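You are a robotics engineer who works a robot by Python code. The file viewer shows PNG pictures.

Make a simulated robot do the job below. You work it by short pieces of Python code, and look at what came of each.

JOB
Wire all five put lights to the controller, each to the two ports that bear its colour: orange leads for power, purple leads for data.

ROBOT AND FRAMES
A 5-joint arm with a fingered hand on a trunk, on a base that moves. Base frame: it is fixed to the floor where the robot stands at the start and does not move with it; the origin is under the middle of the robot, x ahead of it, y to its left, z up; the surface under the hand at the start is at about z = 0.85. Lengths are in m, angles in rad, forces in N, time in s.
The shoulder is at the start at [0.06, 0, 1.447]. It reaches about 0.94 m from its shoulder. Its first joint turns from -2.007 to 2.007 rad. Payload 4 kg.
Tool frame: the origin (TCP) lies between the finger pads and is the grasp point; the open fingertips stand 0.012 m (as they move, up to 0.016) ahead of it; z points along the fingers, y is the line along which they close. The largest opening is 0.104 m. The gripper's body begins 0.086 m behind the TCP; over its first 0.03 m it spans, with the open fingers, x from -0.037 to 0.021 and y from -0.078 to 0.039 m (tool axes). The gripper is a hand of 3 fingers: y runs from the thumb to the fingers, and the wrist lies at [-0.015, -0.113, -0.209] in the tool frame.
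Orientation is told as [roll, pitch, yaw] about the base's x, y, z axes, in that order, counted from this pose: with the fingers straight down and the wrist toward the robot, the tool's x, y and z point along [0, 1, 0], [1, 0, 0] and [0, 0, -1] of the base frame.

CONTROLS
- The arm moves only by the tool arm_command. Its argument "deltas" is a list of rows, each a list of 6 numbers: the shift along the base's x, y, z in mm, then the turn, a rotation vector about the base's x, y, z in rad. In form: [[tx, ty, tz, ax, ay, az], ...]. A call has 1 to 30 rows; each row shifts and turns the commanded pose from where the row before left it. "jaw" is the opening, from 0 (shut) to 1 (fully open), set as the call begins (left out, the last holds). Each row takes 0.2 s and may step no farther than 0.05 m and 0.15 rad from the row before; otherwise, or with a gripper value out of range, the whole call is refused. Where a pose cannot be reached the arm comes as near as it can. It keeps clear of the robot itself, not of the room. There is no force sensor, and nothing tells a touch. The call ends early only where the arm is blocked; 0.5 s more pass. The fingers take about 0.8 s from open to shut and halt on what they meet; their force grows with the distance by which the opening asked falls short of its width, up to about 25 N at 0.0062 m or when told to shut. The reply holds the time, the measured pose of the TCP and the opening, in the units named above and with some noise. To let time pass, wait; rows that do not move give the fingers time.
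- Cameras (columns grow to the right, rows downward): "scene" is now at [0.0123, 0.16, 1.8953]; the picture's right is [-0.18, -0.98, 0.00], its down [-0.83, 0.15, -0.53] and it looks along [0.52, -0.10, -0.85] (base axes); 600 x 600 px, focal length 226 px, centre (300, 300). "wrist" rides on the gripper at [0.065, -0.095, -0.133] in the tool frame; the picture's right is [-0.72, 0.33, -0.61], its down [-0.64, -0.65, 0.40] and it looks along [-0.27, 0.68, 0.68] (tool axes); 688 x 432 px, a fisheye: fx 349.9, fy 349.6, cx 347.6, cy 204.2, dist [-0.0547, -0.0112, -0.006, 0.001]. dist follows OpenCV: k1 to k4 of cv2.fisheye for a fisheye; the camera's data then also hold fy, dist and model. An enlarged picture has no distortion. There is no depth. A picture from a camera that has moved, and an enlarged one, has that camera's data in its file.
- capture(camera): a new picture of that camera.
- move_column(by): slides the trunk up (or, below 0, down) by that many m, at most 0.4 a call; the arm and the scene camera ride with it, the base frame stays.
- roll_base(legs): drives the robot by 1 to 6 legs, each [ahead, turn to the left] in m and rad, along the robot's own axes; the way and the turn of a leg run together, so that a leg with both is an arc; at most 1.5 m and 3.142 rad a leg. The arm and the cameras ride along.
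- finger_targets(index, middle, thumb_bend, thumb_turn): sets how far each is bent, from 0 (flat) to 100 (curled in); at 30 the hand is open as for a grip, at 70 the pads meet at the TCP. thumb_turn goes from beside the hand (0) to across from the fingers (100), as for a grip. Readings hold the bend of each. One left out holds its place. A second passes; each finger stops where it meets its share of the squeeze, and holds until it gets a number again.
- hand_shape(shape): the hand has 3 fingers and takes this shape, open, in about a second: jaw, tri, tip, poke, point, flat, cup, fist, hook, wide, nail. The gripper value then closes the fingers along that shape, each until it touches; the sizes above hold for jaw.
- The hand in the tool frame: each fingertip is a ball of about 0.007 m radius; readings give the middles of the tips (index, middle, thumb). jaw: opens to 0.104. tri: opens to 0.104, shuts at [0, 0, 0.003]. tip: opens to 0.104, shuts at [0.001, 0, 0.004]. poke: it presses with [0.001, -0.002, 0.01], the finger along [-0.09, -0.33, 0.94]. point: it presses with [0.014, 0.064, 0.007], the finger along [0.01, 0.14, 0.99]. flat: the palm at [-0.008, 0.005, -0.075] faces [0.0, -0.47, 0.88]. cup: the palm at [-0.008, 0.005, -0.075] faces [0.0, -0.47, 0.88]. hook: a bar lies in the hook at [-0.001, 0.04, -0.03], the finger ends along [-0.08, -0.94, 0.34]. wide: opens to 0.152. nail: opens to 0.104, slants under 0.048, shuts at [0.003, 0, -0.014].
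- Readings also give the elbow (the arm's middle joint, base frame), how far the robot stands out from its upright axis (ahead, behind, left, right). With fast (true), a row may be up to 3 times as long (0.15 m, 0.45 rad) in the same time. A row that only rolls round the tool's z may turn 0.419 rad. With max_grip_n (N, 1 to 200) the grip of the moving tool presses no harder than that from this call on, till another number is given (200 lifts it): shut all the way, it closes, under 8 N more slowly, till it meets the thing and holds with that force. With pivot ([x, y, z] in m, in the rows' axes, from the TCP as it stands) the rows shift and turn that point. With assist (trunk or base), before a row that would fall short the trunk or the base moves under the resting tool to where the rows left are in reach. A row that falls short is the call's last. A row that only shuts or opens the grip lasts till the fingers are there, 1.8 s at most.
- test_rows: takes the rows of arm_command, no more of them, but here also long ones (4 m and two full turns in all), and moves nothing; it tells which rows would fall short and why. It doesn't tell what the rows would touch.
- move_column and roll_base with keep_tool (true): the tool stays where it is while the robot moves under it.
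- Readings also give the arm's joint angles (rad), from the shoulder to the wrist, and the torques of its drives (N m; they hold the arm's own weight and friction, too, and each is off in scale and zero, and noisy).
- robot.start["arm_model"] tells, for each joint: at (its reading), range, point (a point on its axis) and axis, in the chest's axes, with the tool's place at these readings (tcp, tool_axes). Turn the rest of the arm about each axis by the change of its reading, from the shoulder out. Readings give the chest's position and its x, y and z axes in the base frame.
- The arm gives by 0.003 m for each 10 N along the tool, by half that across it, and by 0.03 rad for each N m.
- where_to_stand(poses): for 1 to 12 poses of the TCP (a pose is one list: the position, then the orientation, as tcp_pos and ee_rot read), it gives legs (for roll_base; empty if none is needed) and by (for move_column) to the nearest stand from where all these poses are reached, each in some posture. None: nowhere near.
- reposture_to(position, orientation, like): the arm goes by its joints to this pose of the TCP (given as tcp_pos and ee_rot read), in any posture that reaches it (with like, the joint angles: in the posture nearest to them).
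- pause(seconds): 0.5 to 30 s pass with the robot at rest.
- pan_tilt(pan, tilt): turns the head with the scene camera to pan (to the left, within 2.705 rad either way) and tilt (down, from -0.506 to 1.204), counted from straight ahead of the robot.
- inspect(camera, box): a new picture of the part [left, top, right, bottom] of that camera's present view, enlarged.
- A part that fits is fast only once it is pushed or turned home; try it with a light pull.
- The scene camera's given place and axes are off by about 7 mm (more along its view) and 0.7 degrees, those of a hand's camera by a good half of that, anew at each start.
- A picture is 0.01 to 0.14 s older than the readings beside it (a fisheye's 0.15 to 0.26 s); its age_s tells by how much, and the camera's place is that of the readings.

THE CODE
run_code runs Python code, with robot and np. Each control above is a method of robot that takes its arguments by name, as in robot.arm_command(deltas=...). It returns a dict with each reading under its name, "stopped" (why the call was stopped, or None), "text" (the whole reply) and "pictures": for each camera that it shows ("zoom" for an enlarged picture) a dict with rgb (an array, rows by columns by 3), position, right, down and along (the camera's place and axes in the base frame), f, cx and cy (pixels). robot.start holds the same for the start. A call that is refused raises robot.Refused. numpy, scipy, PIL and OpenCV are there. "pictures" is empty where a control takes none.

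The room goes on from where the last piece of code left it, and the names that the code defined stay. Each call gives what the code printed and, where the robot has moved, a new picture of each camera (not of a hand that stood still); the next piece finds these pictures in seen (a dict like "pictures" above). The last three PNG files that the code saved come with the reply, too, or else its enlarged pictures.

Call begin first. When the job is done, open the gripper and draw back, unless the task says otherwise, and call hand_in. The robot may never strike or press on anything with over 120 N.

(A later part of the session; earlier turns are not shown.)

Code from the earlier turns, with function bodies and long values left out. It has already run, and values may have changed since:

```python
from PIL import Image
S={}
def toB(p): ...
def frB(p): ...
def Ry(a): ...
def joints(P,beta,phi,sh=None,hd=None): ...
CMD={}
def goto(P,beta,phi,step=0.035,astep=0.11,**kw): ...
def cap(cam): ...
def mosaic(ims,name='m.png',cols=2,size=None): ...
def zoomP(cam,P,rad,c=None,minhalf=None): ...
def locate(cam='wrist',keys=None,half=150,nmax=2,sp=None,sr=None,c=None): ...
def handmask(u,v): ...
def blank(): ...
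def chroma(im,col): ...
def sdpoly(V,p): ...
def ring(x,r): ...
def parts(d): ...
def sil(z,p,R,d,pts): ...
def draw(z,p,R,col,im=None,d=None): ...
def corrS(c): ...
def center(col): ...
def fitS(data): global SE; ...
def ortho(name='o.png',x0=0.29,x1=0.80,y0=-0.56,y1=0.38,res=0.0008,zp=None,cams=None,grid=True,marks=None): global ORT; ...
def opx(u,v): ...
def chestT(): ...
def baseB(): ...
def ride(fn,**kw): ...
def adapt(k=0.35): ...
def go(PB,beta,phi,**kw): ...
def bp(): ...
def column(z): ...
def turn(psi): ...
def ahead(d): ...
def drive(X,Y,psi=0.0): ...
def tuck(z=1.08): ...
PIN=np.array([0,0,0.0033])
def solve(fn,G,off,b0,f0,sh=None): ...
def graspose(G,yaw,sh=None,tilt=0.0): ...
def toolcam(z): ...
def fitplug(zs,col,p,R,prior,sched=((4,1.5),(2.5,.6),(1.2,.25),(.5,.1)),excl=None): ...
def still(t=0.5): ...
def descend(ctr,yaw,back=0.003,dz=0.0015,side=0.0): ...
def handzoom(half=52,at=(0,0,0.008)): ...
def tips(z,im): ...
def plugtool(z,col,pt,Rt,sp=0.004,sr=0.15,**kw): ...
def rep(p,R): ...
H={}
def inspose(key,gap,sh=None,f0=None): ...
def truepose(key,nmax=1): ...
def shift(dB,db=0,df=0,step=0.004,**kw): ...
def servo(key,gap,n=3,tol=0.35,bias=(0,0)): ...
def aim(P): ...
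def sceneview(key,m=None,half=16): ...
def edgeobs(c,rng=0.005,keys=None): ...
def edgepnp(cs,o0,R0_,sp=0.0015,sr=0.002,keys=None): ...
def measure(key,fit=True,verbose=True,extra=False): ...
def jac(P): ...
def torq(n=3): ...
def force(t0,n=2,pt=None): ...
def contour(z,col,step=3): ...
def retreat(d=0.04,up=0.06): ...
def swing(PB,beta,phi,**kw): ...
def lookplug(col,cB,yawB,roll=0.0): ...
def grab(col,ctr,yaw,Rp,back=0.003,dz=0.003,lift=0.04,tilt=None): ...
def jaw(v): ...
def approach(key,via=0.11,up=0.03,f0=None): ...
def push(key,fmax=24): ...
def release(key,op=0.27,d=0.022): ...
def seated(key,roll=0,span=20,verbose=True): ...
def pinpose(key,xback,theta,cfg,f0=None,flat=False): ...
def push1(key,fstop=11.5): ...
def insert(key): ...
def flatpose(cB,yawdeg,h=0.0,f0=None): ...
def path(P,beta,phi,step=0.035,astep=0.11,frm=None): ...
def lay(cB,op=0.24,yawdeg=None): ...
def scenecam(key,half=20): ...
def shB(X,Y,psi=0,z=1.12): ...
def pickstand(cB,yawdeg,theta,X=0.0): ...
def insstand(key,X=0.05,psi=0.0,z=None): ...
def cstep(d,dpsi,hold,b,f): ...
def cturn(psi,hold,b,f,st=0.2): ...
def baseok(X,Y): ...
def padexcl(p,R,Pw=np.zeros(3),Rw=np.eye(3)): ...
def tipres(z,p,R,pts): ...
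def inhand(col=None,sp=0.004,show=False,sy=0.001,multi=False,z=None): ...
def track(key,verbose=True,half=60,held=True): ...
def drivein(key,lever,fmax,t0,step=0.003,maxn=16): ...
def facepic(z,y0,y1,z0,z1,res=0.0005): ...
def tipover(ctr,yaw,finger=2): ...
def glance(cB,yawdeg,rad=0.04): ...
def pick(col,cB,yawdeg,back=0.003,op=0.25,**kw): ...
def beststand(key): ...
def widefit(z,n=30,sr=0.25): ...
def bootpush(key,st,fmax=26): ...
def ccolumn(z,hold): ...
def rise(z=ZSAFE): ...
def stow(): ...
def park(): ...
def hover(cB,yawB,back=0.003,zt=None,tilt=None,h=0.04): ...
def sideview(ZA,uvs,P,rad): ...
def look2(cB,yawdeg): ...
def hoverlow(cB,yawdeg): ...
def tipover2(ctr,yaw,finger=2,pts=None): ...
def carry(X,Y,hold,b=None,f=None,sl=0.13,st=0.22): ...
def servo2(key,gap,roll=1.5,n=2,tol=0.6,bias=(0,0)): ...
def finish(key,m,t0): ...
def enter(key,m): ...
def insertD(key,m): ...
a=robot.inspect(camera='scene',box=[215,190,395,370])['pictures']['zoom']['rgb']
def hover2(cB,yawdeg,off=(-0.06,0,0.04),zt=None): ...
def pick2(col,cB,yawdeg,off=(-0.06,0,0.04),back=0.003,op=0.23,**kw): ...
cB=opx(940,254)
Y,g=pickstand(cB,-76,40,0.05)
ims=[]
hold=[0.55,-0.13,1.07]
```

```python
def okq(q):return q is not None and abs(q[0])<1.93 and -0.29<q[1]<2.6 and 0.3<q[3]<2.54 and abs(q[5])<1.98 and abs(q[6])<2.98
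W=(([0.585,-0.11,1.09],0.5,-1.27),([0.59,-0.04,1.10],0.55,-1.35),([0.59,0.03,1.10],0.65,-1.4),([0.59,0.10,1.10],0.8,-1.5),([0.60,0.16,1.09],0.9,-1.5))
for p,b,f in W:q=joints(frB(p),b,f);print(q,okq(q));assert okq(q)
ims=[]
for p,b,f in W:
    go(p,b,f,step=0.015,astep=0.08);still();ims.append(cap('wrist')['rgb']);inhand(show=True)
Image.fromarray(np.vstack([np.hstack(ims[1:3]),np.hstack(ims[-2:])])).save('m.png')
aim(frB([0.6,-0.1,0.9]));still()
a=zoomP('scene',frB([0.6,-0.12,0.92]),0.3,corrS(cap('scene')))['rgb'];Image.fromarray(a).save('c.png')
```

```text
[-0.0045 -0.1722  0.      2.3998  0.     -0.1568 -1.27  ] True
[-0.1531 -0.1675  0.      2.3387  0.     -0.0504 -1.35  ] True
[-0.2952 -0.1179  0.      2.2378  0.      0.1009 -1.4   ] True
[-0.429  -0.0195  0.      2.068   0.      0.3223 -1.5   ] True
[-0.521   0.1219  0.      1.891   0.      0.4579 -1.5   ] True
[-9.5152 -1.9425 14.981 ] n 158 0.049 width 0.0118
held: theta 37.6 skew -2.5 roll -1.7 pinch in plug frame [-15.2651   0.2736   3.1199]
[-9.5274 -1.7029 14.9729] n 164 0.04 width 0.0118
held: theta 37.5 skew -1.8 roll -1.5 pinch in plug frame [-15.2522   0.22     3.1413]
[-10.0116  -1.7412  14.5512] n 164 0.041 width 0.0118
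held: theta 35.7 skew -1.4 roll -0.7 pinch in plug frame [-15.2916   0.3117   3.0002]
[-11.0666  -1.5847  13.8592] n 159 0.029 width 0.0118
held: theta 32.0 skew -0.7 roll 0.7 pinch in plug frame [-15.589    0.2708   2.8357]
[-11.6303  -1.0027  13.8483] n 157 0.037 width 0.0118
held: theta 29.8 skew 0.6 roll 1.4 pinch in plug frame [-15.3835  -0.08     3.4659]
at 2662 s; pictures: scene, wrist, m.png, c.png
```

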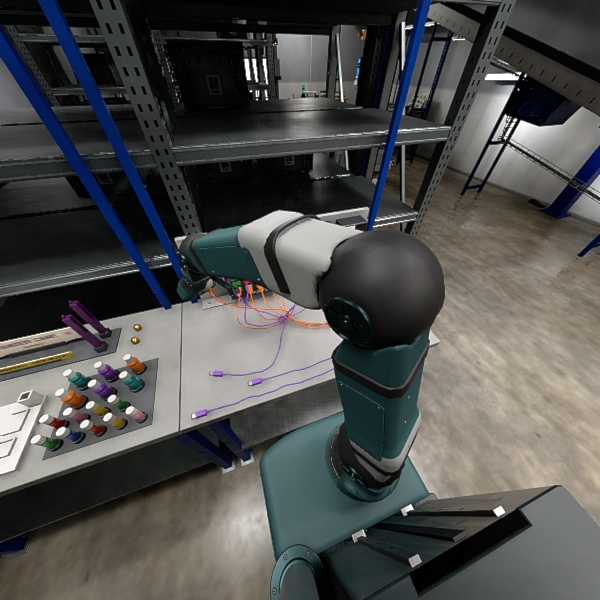

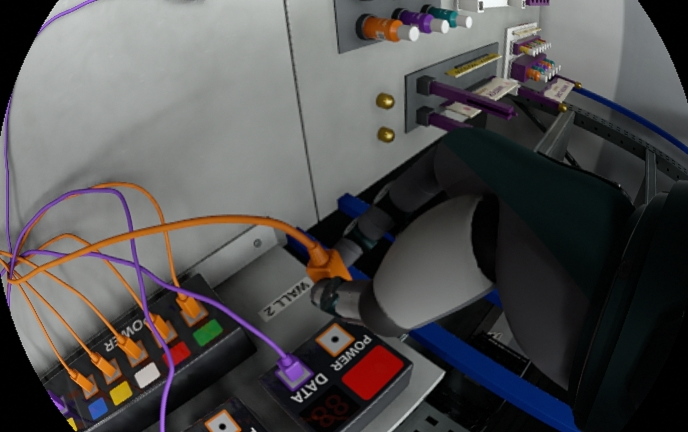

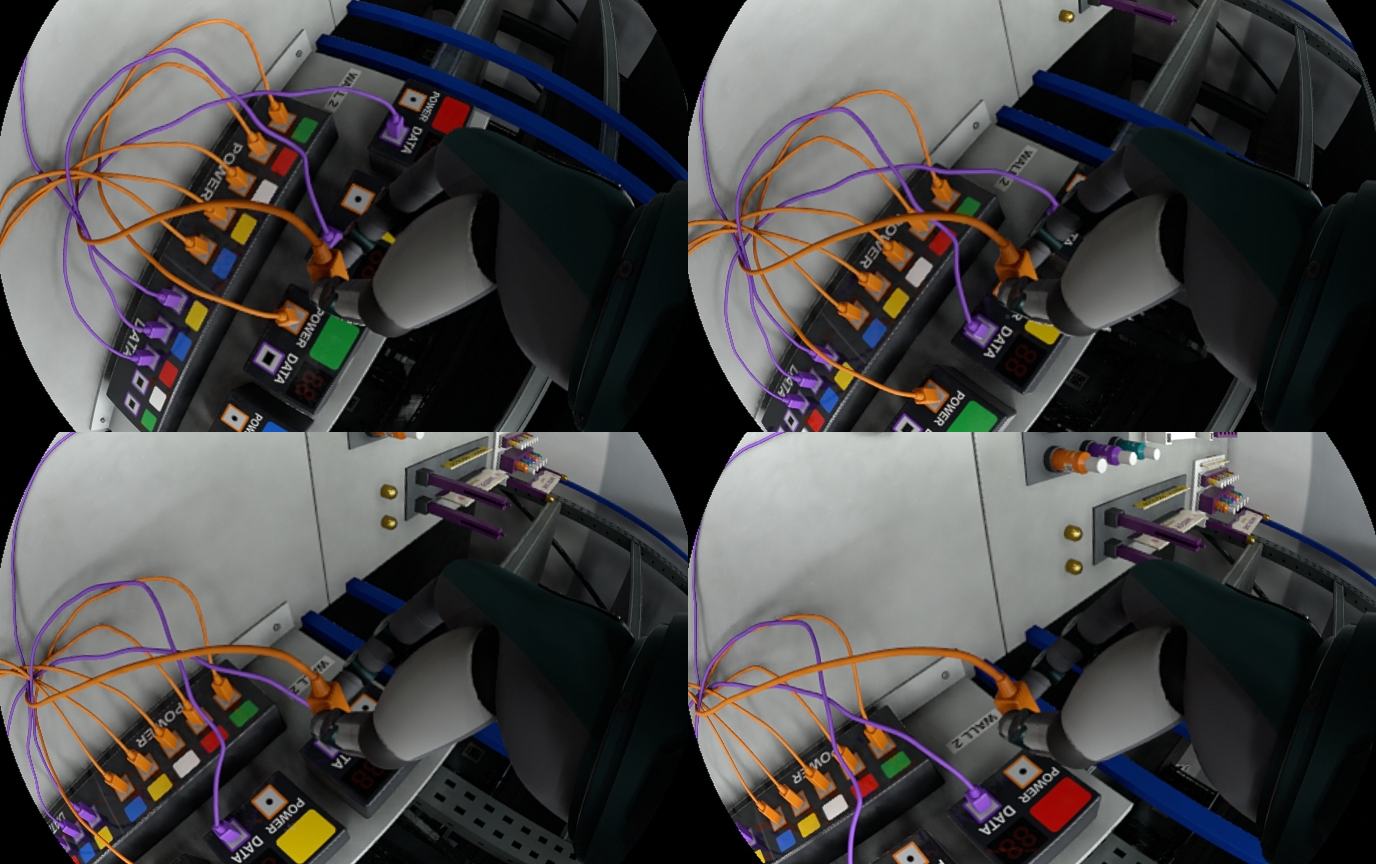

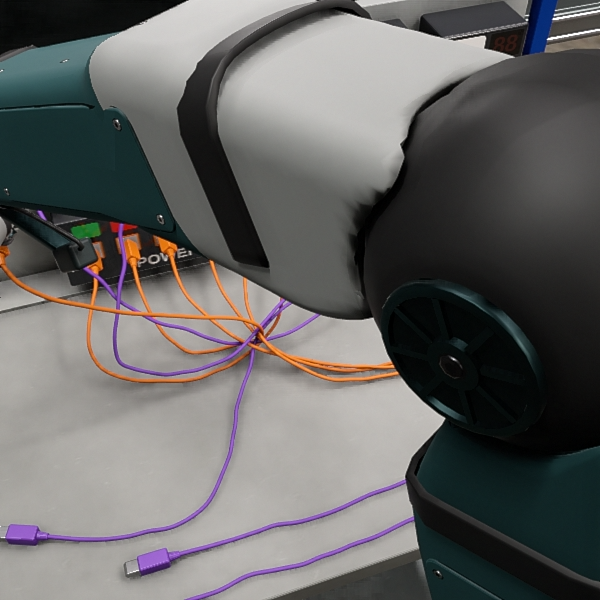

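```python
approach('LPred',via=0.085,up=0.005)
m=servo('LPred',0.003,tol=0.5);rep(H['pt'],H['Rt'])
Image.fromarray(H['im']).save('v.png')
```

```text
roll -30.0 e 0.0 q [-0.4464  0.6362  0.      1.1708  0.      0.8724 -1.4044] cam [0.6023 0.1351 1.1746]
tip [-13.28   2.48   2.21] front [-22.68   1.89   0.97] rpy [-31.8  -7.5   3.6] edges 30 0.52 fit 158 off [-0.9  0.6 -1.4]
tip [-2.31  0.54  2.94] front [-11.73  -0.14   1.95] rpy [-32.1  -6.    4.1] edges 24 0.57 fit 153 off [-1.  -0.3 -1.5]
tip [-2.39  3.71  0.96] front [-11.7    2.16  -0.17] rpy [-34.4  -6.8   9.4] edges 22 0.51 fit 161 off [-0.9  0.7 -1. ]
tip [-2.77 -0.85 -0.26] front [-12.1   -2.24  -1.38] rpy [-34.3  -6.8   8.4] edges 18 0.32 fit 163 off [-0.6  0.3 -1.1]
held: theta 9.1 skew 2.7 roll 2.3 pinch in plug frame [-16.1455   0.6688   2.1604]
at 2672 s; pictures: scene, wrist, v.png
```

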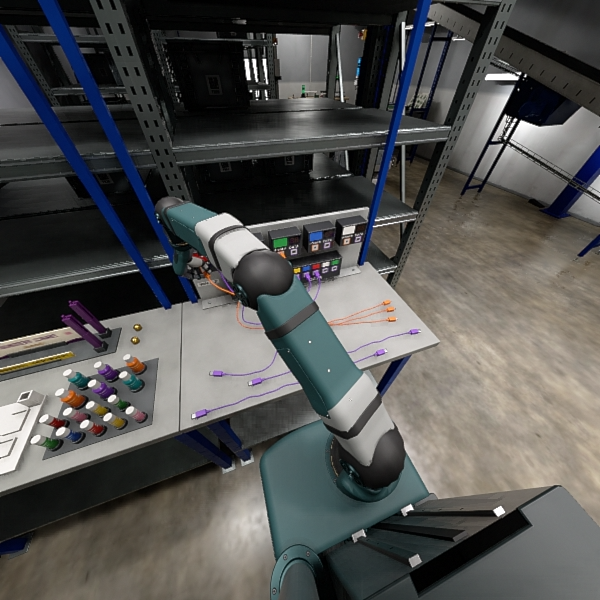

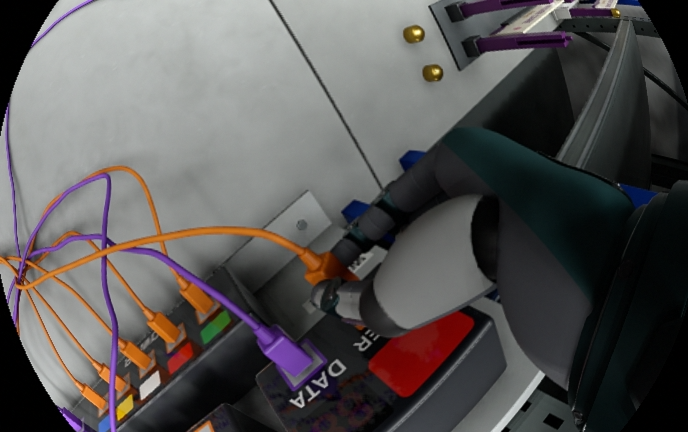

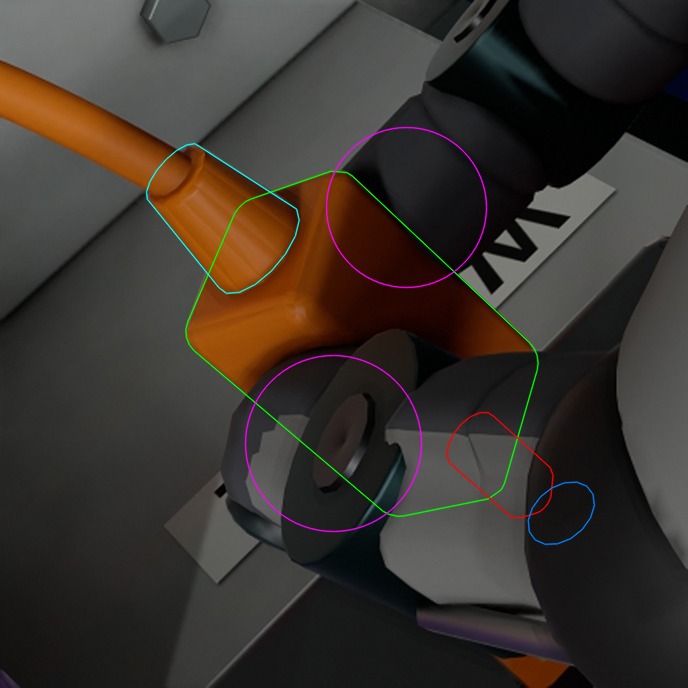

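```python
key='LPred'
m=measure(key);e=m['tip']/1000
if np.abs(e[1:]).max()>0.0008:
    shift([-0.001,-e[1],-e[2]]);shift([0.001,0,0]);m=measure(key)
m2=enter(key,m);rep(H['pt'],H['Rt'])
Image.fromarray(H['im']).save('v.png')
```

```text
tip [-2.94 -0.86 -0.18] front [-12.28  -2.22  -1.32] rpy [-34.3  -6.9   8.2] edges 19 0.52 fit 159 off [-0.6  0.4 -1.1]
tip [-3.67 -1.97 -0.5 ] front [-13.08  -2.77  -1.6 ] rpy [-33.   -6.6   4.8] edges 19 0.37 fit 159 off [-0.7  0.1 -1.2]
[ 0.8  0.1 -0.1] [1.9 0.2 0.4] [ 2.5 -0.1  0.5] 
tip [ 2.7  -0.02  0.28] front [-6.7  -0.81 -0.88] rpy [-33.1  -7.    4.7] edges 21 0.36 fit 161 off [-0.6  0.3 -1.1]
[3.9 0.3 0.6] [4.  0.4 0.9] [5.6 0.5 1.2] 
tip [ 4.04 -0.1  -0.01] front [-5.46  0.16  0.06] rpy [-33.2   0.4  -1.6] edges 22 0.38 fit 164 off [-1.7  0.5 -1.3]
held: theta 20.2 skew -2.1 roll 1.6 pinch in plug frame [-15.7628   0.202    2.3603]
at 2688 s; pictures: scene, wrist, v.png
```

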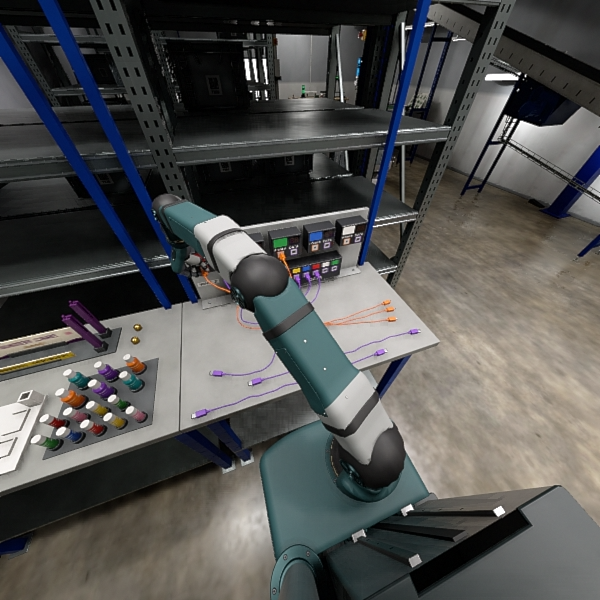

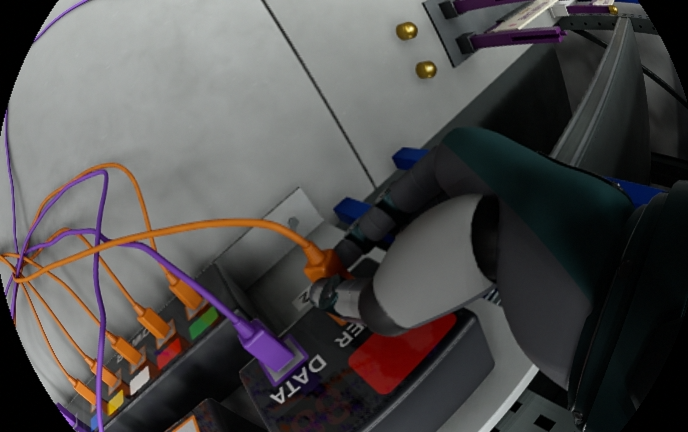

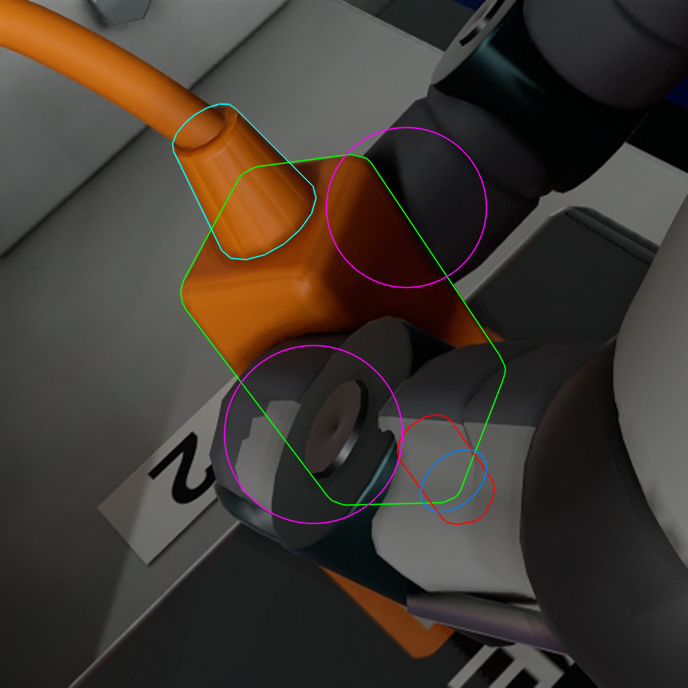

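```python
def repivot(dth,n=4):
    """turn the hand about the pinch while the port holds the plug's axis"""
    G=CMD['p']+CMD['R']@PIN;u0=CMD['R']@H['Rt'][:,0];Rt0,pt0=H['Rt'].copy(),H['pt'].copy();cfg=np.sign(Rt0[0,0])
    for k in range(1,n+1):
        dR=Ry(-cfg*np.radians(dth)*k/n);Rt=dR@Rt0;b,f=bp()
        P,R,b,f,e=solve(lambda R:R@Rt[:,0]-u0,G,PIN,b,f);goto(P,b,f,step=0.003,astep=0.03)
    H['Rt']=Rt;H['pt']=PIN+dR@(pt0-PIN)
t0=H['t0'];F0=force(t0,3);print(F0)
repivot(12);rep(H['pt'],H['Rt'])
m=measure(key);rep(H['pt'],H['Rt']);print(force(t0,3))
Image.fromarray(H['im']).save('v.png')
```

```text
[5.7868 0.6868 1.24  ]
held: theta 32.2 skew -2.1 roll 1.6 pinch in plug frame [-14.4757   0.7962   2.4681]
tip [ 5.    0.19 -0.3 ] front [-4.49  0.02 -0.3 ] rpy [-32.7   0.    1. ] edges 37 0.52 fit 160 off [-1.3 -0.4 -1.5]
held: theta 30.2 skew 0.1 roll 3.3 pinch in plug frame [-14.9648   0.5575   2.5896]
[ 5.6244  2.7101 -0.7401]
at 2694 s; pictures: scene, wrist, v.png
```

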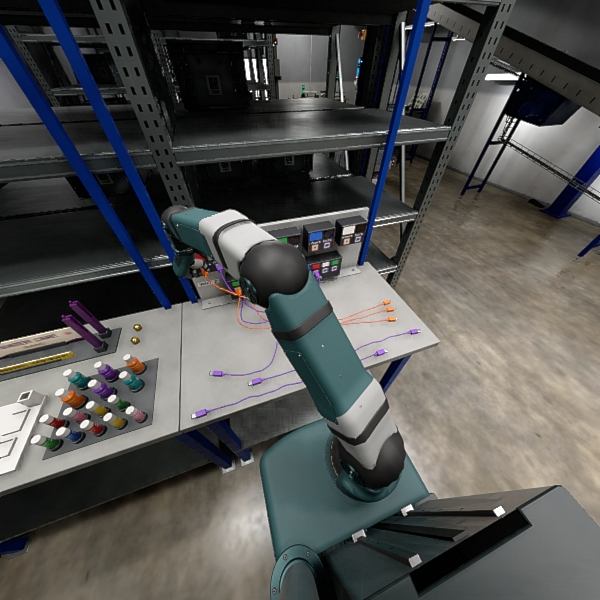

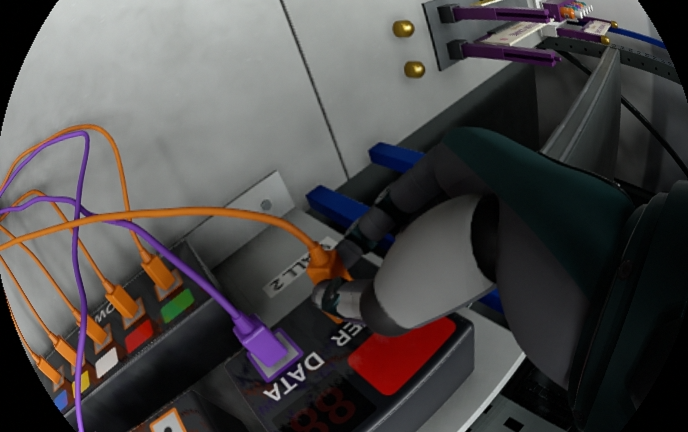

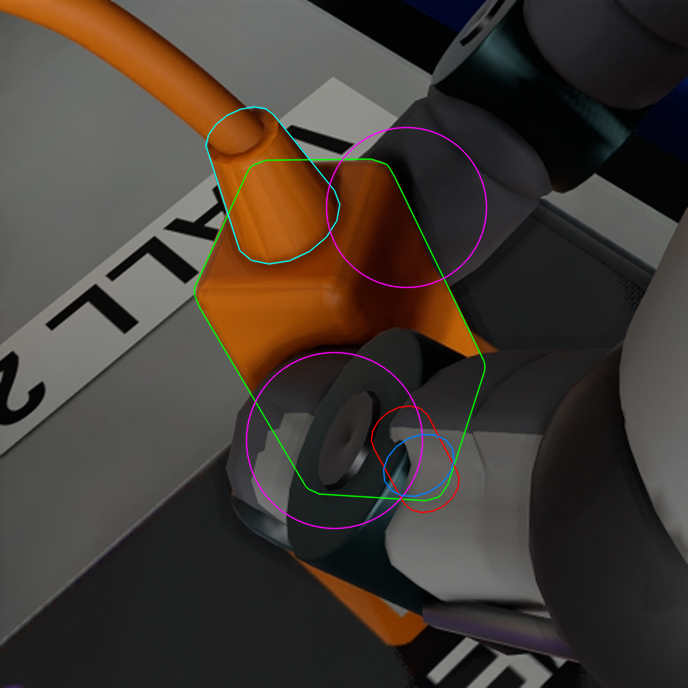

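```python
print(finish(key,m,t0))
```

```text
2.5 [0. 0.] F [ 7.8  1.4 -0.3]   x -4.89 rpy [-33.   -0.   -2.4] n 149
2.5 [-0.6  0. ] F [11.4  0.6 -1.3]   x -4.43 rpy [-31.5   0.7  -1.4] n 139
2.5 [-0.3 -0. ] F [10.4  0.2 -1.2]   x -1.6 rpy [-31.9   2.4  -0.3] n 132
2.5 [-0.  -0.6] F [12.6  0.9 -1.4]   x -0.14 rpy [-32.5   0.7  -0.3] n 135
pull [-4.5  1.7 -1.5]   x -0.11 rpy [-34.9  -1.1   1.7] n 119
LPred SEAT front [-0.01 -0.03  0.08] rpy [-33.7  -1.6   1.6] n 185 0.032 edges 49
True
at 2712 s; pictures: scene, wrist, m.png
```

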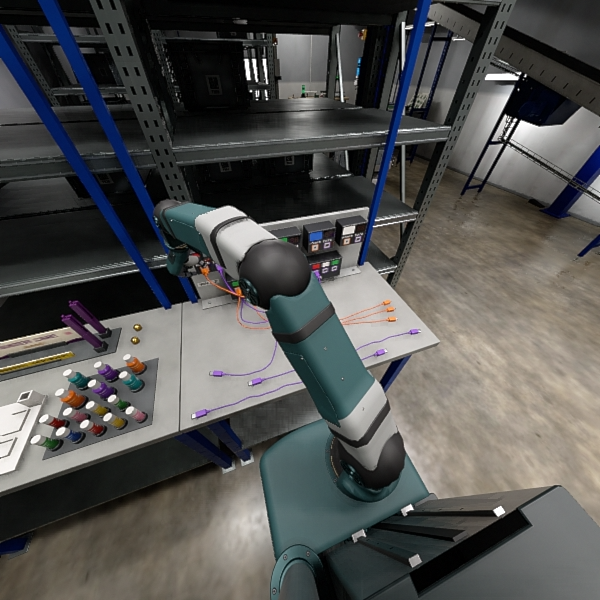

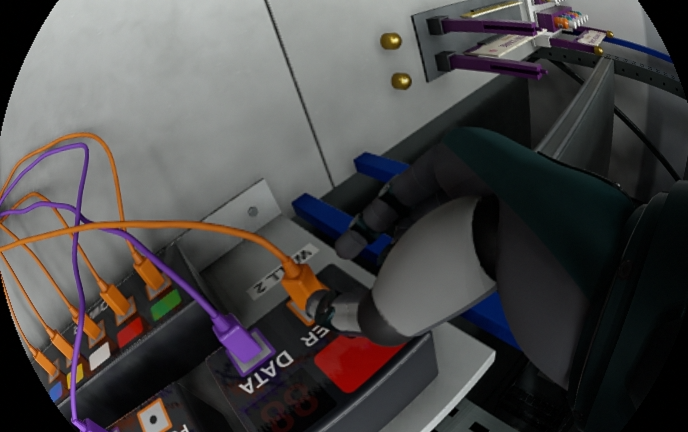

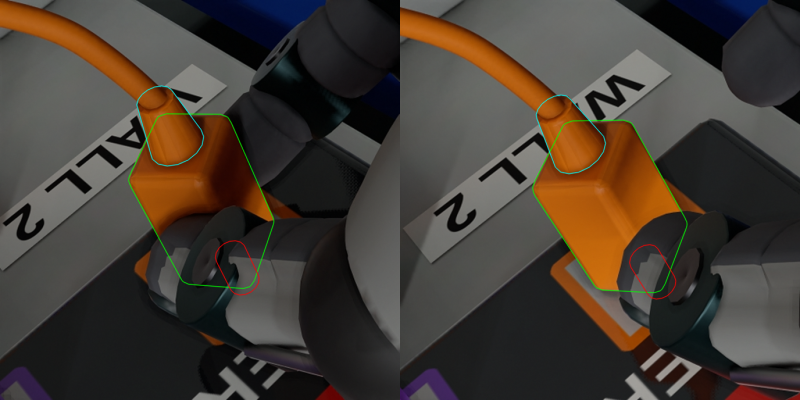

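```python
retreat(0.04,0.03);print(toB(CMD['p']));park();ortho()
a=zoomP('scene',frB([0.62,-0.1,0.93]),0.3,corrS(cap('scene')))['rgb'];Image.fromarray(a).save('c.png')
```

```text
[0.6541 0.2046 1.135 ]
at 2725 s; pictures: scene, wrist, o.png, c.png
```

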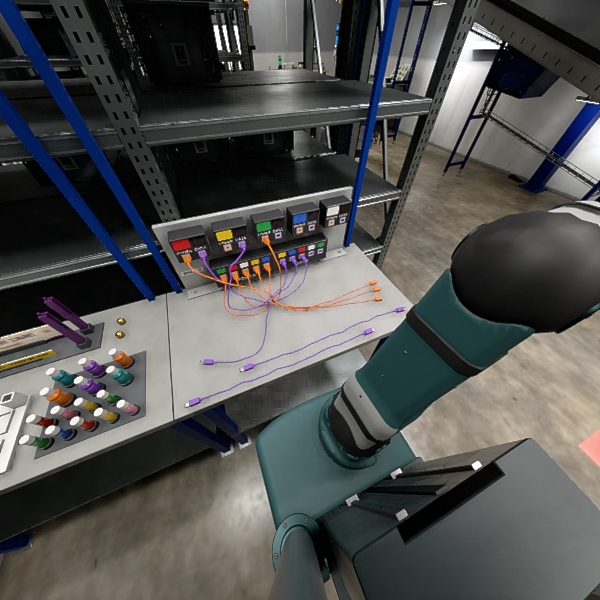

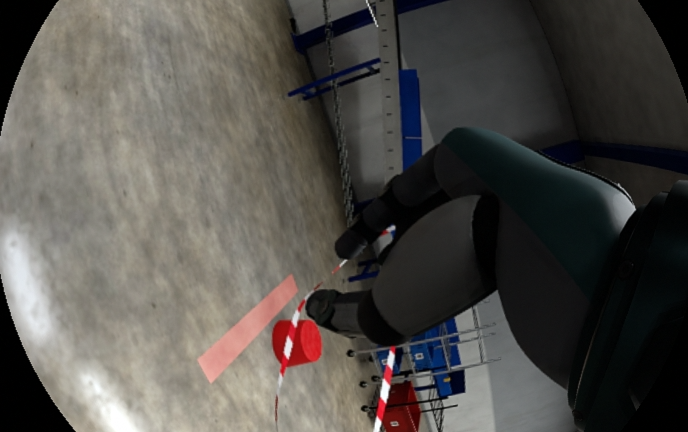

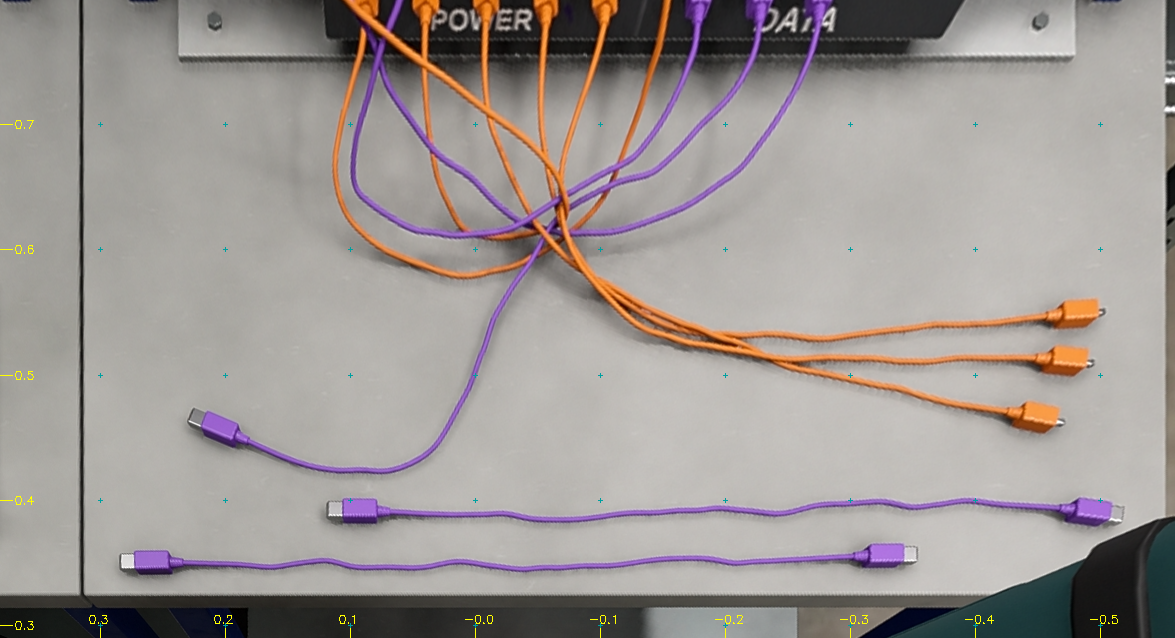

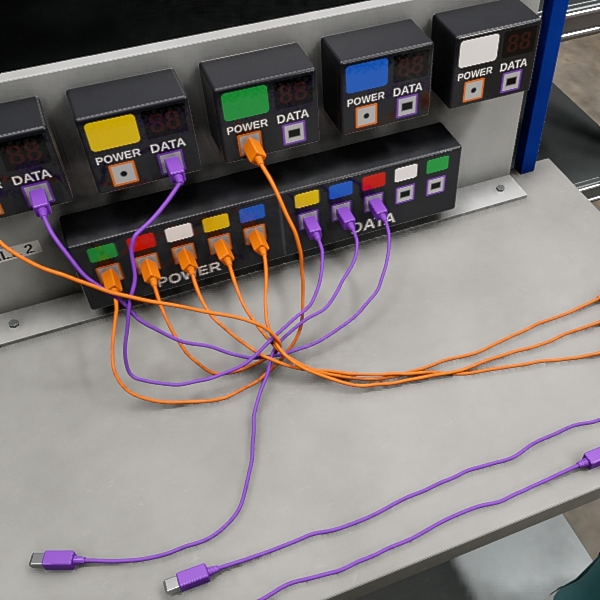

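```python
cB=opx(1079,314);print(cB)
pick('P',cB,-86,back=0.003,op=0.215)
mosaic([H['look'],H['im']],cols=2,size=500)
for X in (0.048,-0.02):
    I=inspose('LPyel',0,shB(X,baseB()[1],0,1.07));print(I['roll'],I['q'],I['cam'],I['b'],I['f'])
```

```text
[ 0.5488 -0.4832]
grasp theta 43.4 cfg -1 q [ 0.6938  0.6137  0.      2.0467  0.     -0.4342 -1.0468] cam z 0.919
plug [ 0.5482 -0.4782  0.8574] yaw -86.6 tilt [-0.1  1.7] 199 0.06
down to -0.0005 F [-0.5  0.2  0.2]
expected [-11.0188  -0.2735  16.4899]
[-8.9906 -1.9726 16.2344] n 156 0.027 width 0.0093
held: theta 42.5 skew 0.3 roll 0.1 pinch in plug frame [-17.2727   0.1014   1.9756]
-35.71513755298802 [-0.2605  0.4043  0.      1.5977  0.      0.5433 -1.7611] [ 0.5866 -0.0018  1.1538] 0.9744915532070236 -1.761108750584874
-36.69725770578103 [-0.2359  0.6053  0.      1.2824  0.      0.6618 -1.7908] [ 0.5866 -0.      1.1545] 0.9786847751697799 -1.7907968040747144
at 2743 s; pictures: scene, wrist, m.png
```

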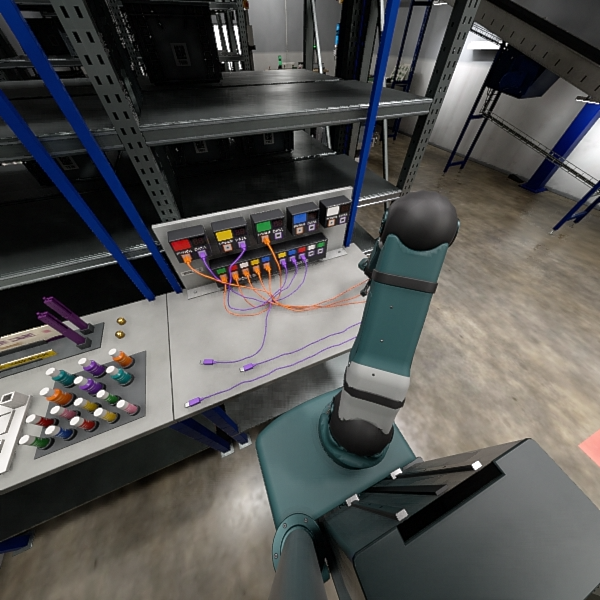

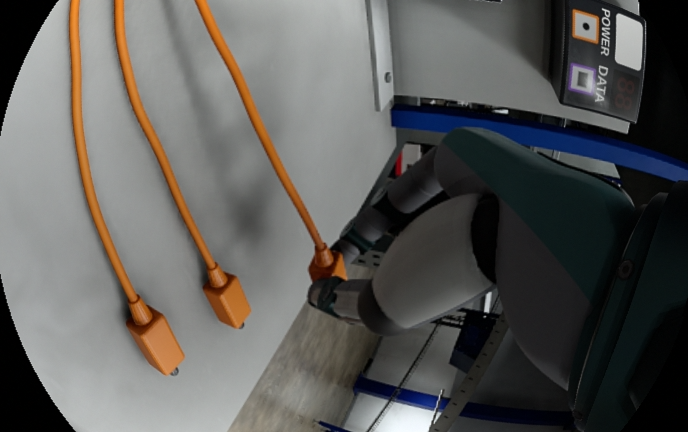

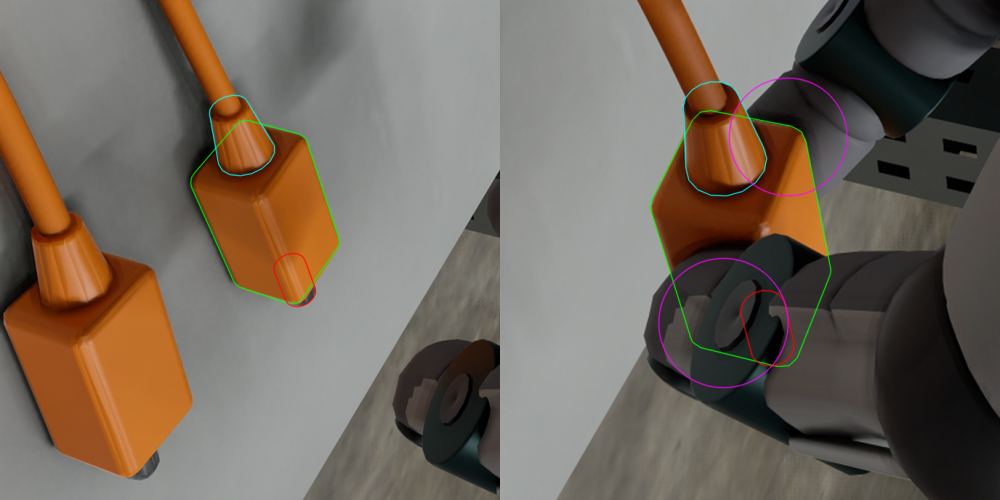

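```python
b,f=bp();go([0.57,-0.44,0.95],b,f,step=0.015)
ride(robot.roll_base,legs=[[-0.07,0]]);print(baseB(),toB(CMD['p']))
W=(([0.50,-0.36,1.03],0.55,-1.15),([0.51,-0.23,1.10],0.55,-1.3),([0.53,-0.10,1.12],0.65,-1.5),([0.56,0.01,1.11],0.8,-1.7))
for p,b,f in W:q=joints(frB(p),b,f);print(q,okq(q));assert okq(q)
ims=[]
for p,b,f in W:
    go(p,b,f,step=0.015,astep=0.08);still();ims.append(cap('wrist')['rgb']);inhand(show=True)
Image.fromarray(np.vstack([np.hstack(ims[:2]),np.hstack(ims[-2:])])).save('m.png')
a=zoomP('scene',frB([0.6,-0.12,0.92]),0.3,corrS(cap('scene')))['rgb'];Image.fromarray(a).save('c.png')
```

```text
[-0.0197 -0.0827 -0.0012] [ 0.5007 -0.4417  0.9495]
[ 0.4929  0.11    0.      2.2522  0.     -0.2414 -1.15  ] True
[ 0.2416 -0.1436  0.      2.3088  0.     -0.0444 -1.3   ] True
[-0.0358 -0.1633  0.      2.2256  0.      0.1585 -1.5   ] True
[-0.2479 -0.0056  0.      2.0347  0.      0.3417 -1.7   ] True
[-9.3306 -2.8125 16.3259] n 137 0.034 width 0.0092
held: theta 43.0 skew -3.9 roll -7.1 pinch in plug frame [-17.067   -0.1305   2.1358]
[-10.8898  -2.2936  15.5624] n 166 0.038 width 0.009
held: theta 40.7 skew -0.3 roll -2.5 pinch in plug frame [-16.7443   0.0951   1.7782]
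[-10.5028  -2.8464  15.1602] n 148 0.038 width 0.009
held: theta 40.0 skew -1.3 roll -3.0 pinch in plug frame [-16.0544   0.31     1.6783]
[-10.9441  -2.3639  15.4643] n 160 0.04 width 0.009
held: theta 39.7 skew -0.6 roll -2.5 pinch in plug frame [-16.4745   0.237    2.0017]
at 2757 s; pictures: scene, wrist, m.png, c.png
```

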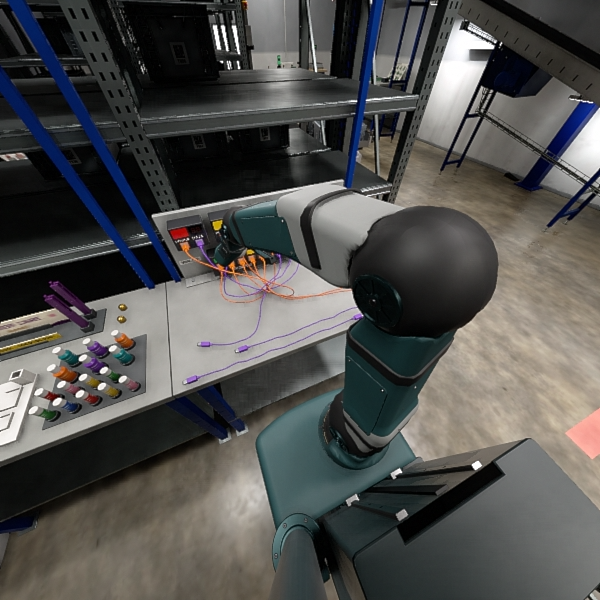

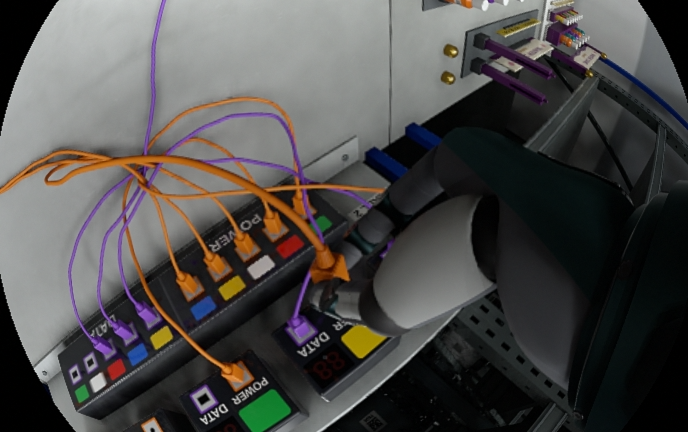

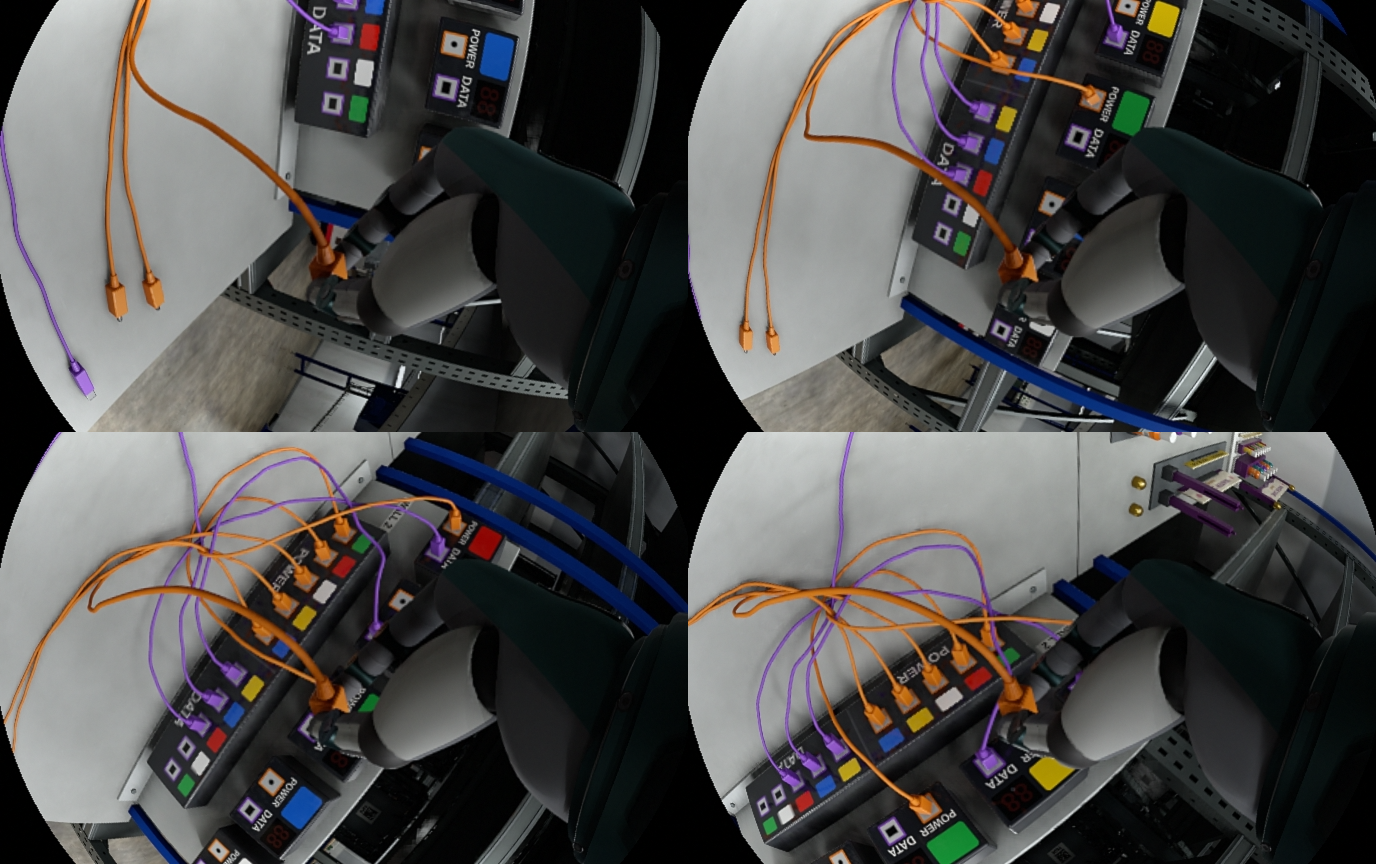

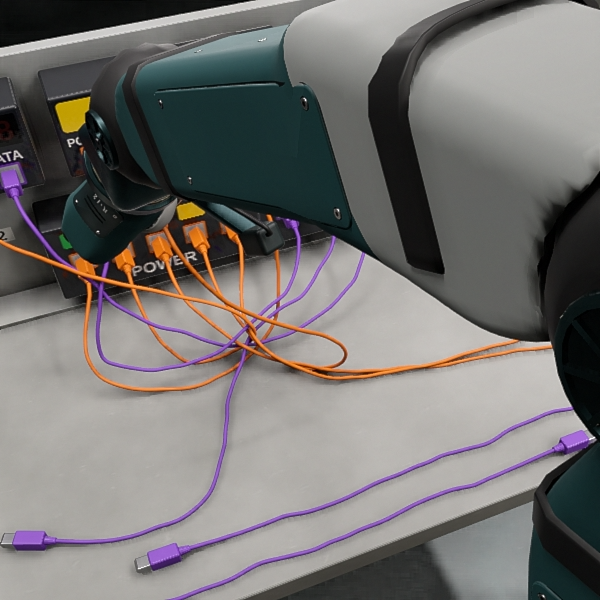

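```python
key='LPyel'
approach(key,via=0.075,up=0.015)
m=servo(key,0.003,tol=0.5,n=2);rep(H['pt'],H['Rt'])
Image.fromarray(H['im']).save('v.png')
```

```text
roll -34.1 e 0.0 q [-0.2364  0.6299  0.      1.2261  0.      0.741  -1.7692] cam [0.5902 0.002  1.1604]
tip [-12.24   0.76  -1.48] front [-21.74   0.81  -1.49] rpy [-34.3  -0.1  -0.3] edges 79 0.53 fit 159 off [-0.5  0.9 -1.2]
tip [-2.89 -0.43 -0.27] front [-12.39  -0.45  -0.26] rpy [-34.8   0.    0.2] edges 80 0.55 fit 160 off [-0.4  0.4 -1.4]
held: theta 39.6 skew -0.6 roll -1.8 pinch in plug frame [-16.5092   0.2692   1.9526]
at 2763 s; pictures: scene, wrist, v.png
```

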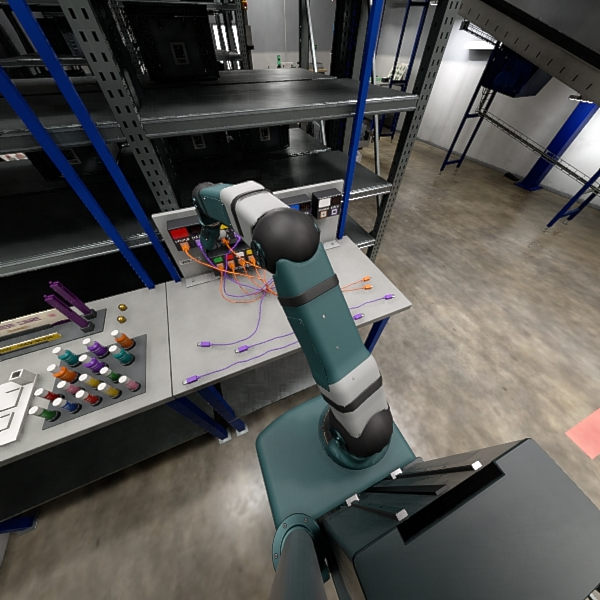

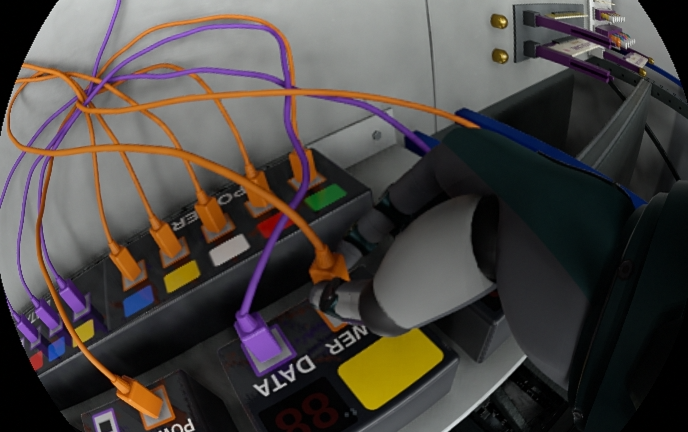

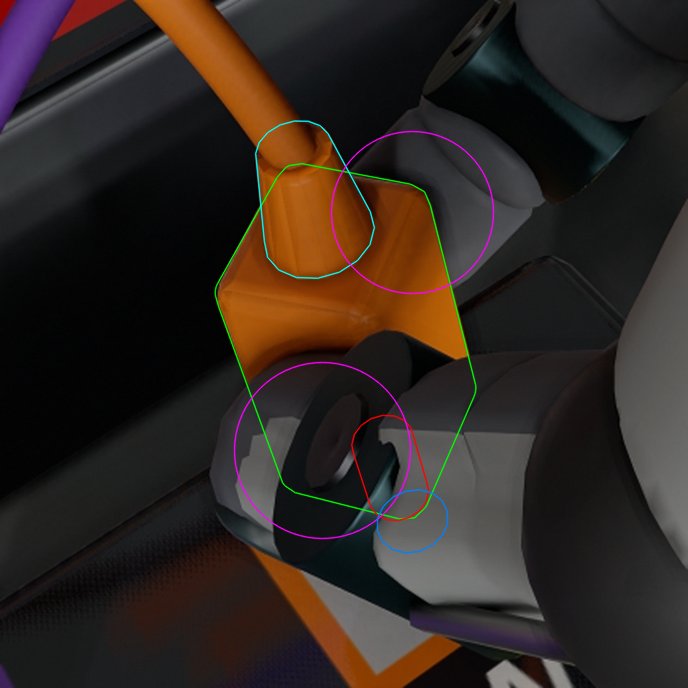

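```python
print(insertD(key,m))
```

```text
[-0.4  0.2  0.3] [ 0.2 -0.3  0.4] [ 1.8 -0.5  0.9] [ 2.  -0.6  0.9] 
tip [ 1.85  0.07 -0.24] front [-7.64  0.2  -0.09] rpy [-34.    0.9  -0.8] edges 76 0.57 fit 159 off [-2.1  1.1 -1.1]
[ 3.  -0.7  0.7] 
tip [ 2.54  0.06 -0.31] front [-6.95  0.14 -0.1 ] rpy [-34.    1.2  -0.5] edges 75 0.6 fit 161 off [-2.2  1.3 -0.5]
2.5 [0. 0.] F [ 6.2 -0.5  0.2]   x -5.39 rpy [-34.5  -0.5   0.4] n 131
2.5 [0. 0.] F [ 8.3 -0.8  0.3]   x -4.78 rpy [-34.4   1.2  -0.4] n 146
2.5 [-0.  -0.3] F [11.2 -1.4  0. ]   x -3.9 rpy [-33.9   1.2  -0.4] n 137
2.5 [-0.  -0.3] F [ 9.2 -0.7  0.2]   x 0.03 rpy [-33.9  -0.2  -0. ] n 136
2.5 [-0.  0.] F [12.3 -0.1  0.3]   x 0.04 rpy [-33.9  -0.2  -0.2] n 137
pull [-2.8  0.3 -0.8]   x 0.06 rpy [-35.8  -1.1   0.2] n 149
LPyel SEAT front [-0.11  0.11  0.13] rpy [-36.   -1.3   0.5] n 180 0.032 edges 75
True
at 2793 s; pictures: scene, wrist, m.png
```

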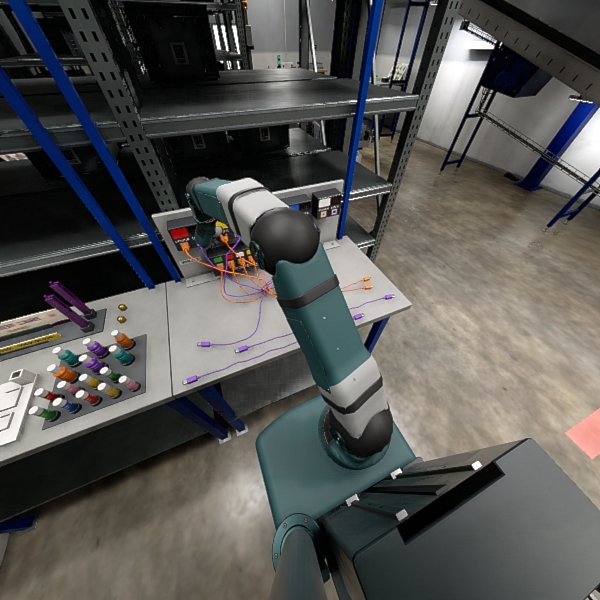

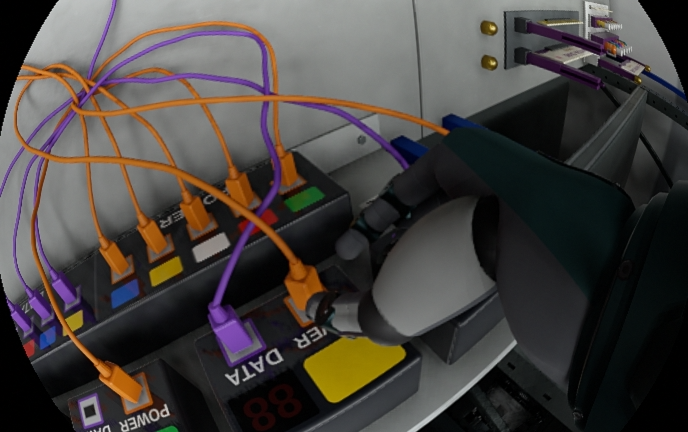

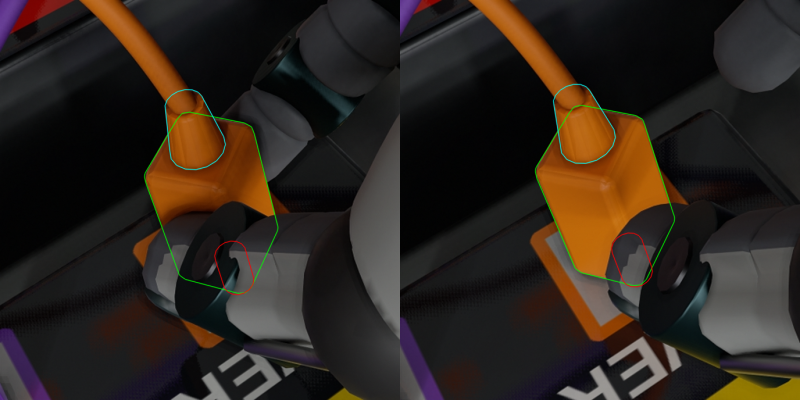

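```python
retreat(0.04,0.03);park();ortho()
c=corrS(cap('scene'))
a=zoomP('scene',frB([0.62,-0.1,0.93]),0.3,c)['rgb'];Image.fromarray(a).save('c.png')
a=zoomP('scene',frB([0.6,-0.09,0.88]),0.09,c,minhalf=22)['rgb'];Image.fromarray(a).save('b.png')
print(pickstand([0.391,-0.494],-92,49,-0.04)[0],pickstand([0.357,-0.328],-88,49,-0.08)[0])
```

```text
stand -0.04 -0.03 theta 49.4 cfg -1 q [ 0.8465  0.6291  0.      2.0932  0.     -0.5697 -1.1365] camz 0.904
stand -0.08 0.08 theta 48.7 cfg -1 q [ 0.7721  0.5694  0.      2.2219  0.     -0.6305 -1.1271] camz 0.905
-0.02999999999999914 0.08000000000000096
at 2805 s; pictures: scene, wrist, o.png, c.png, b.png
```

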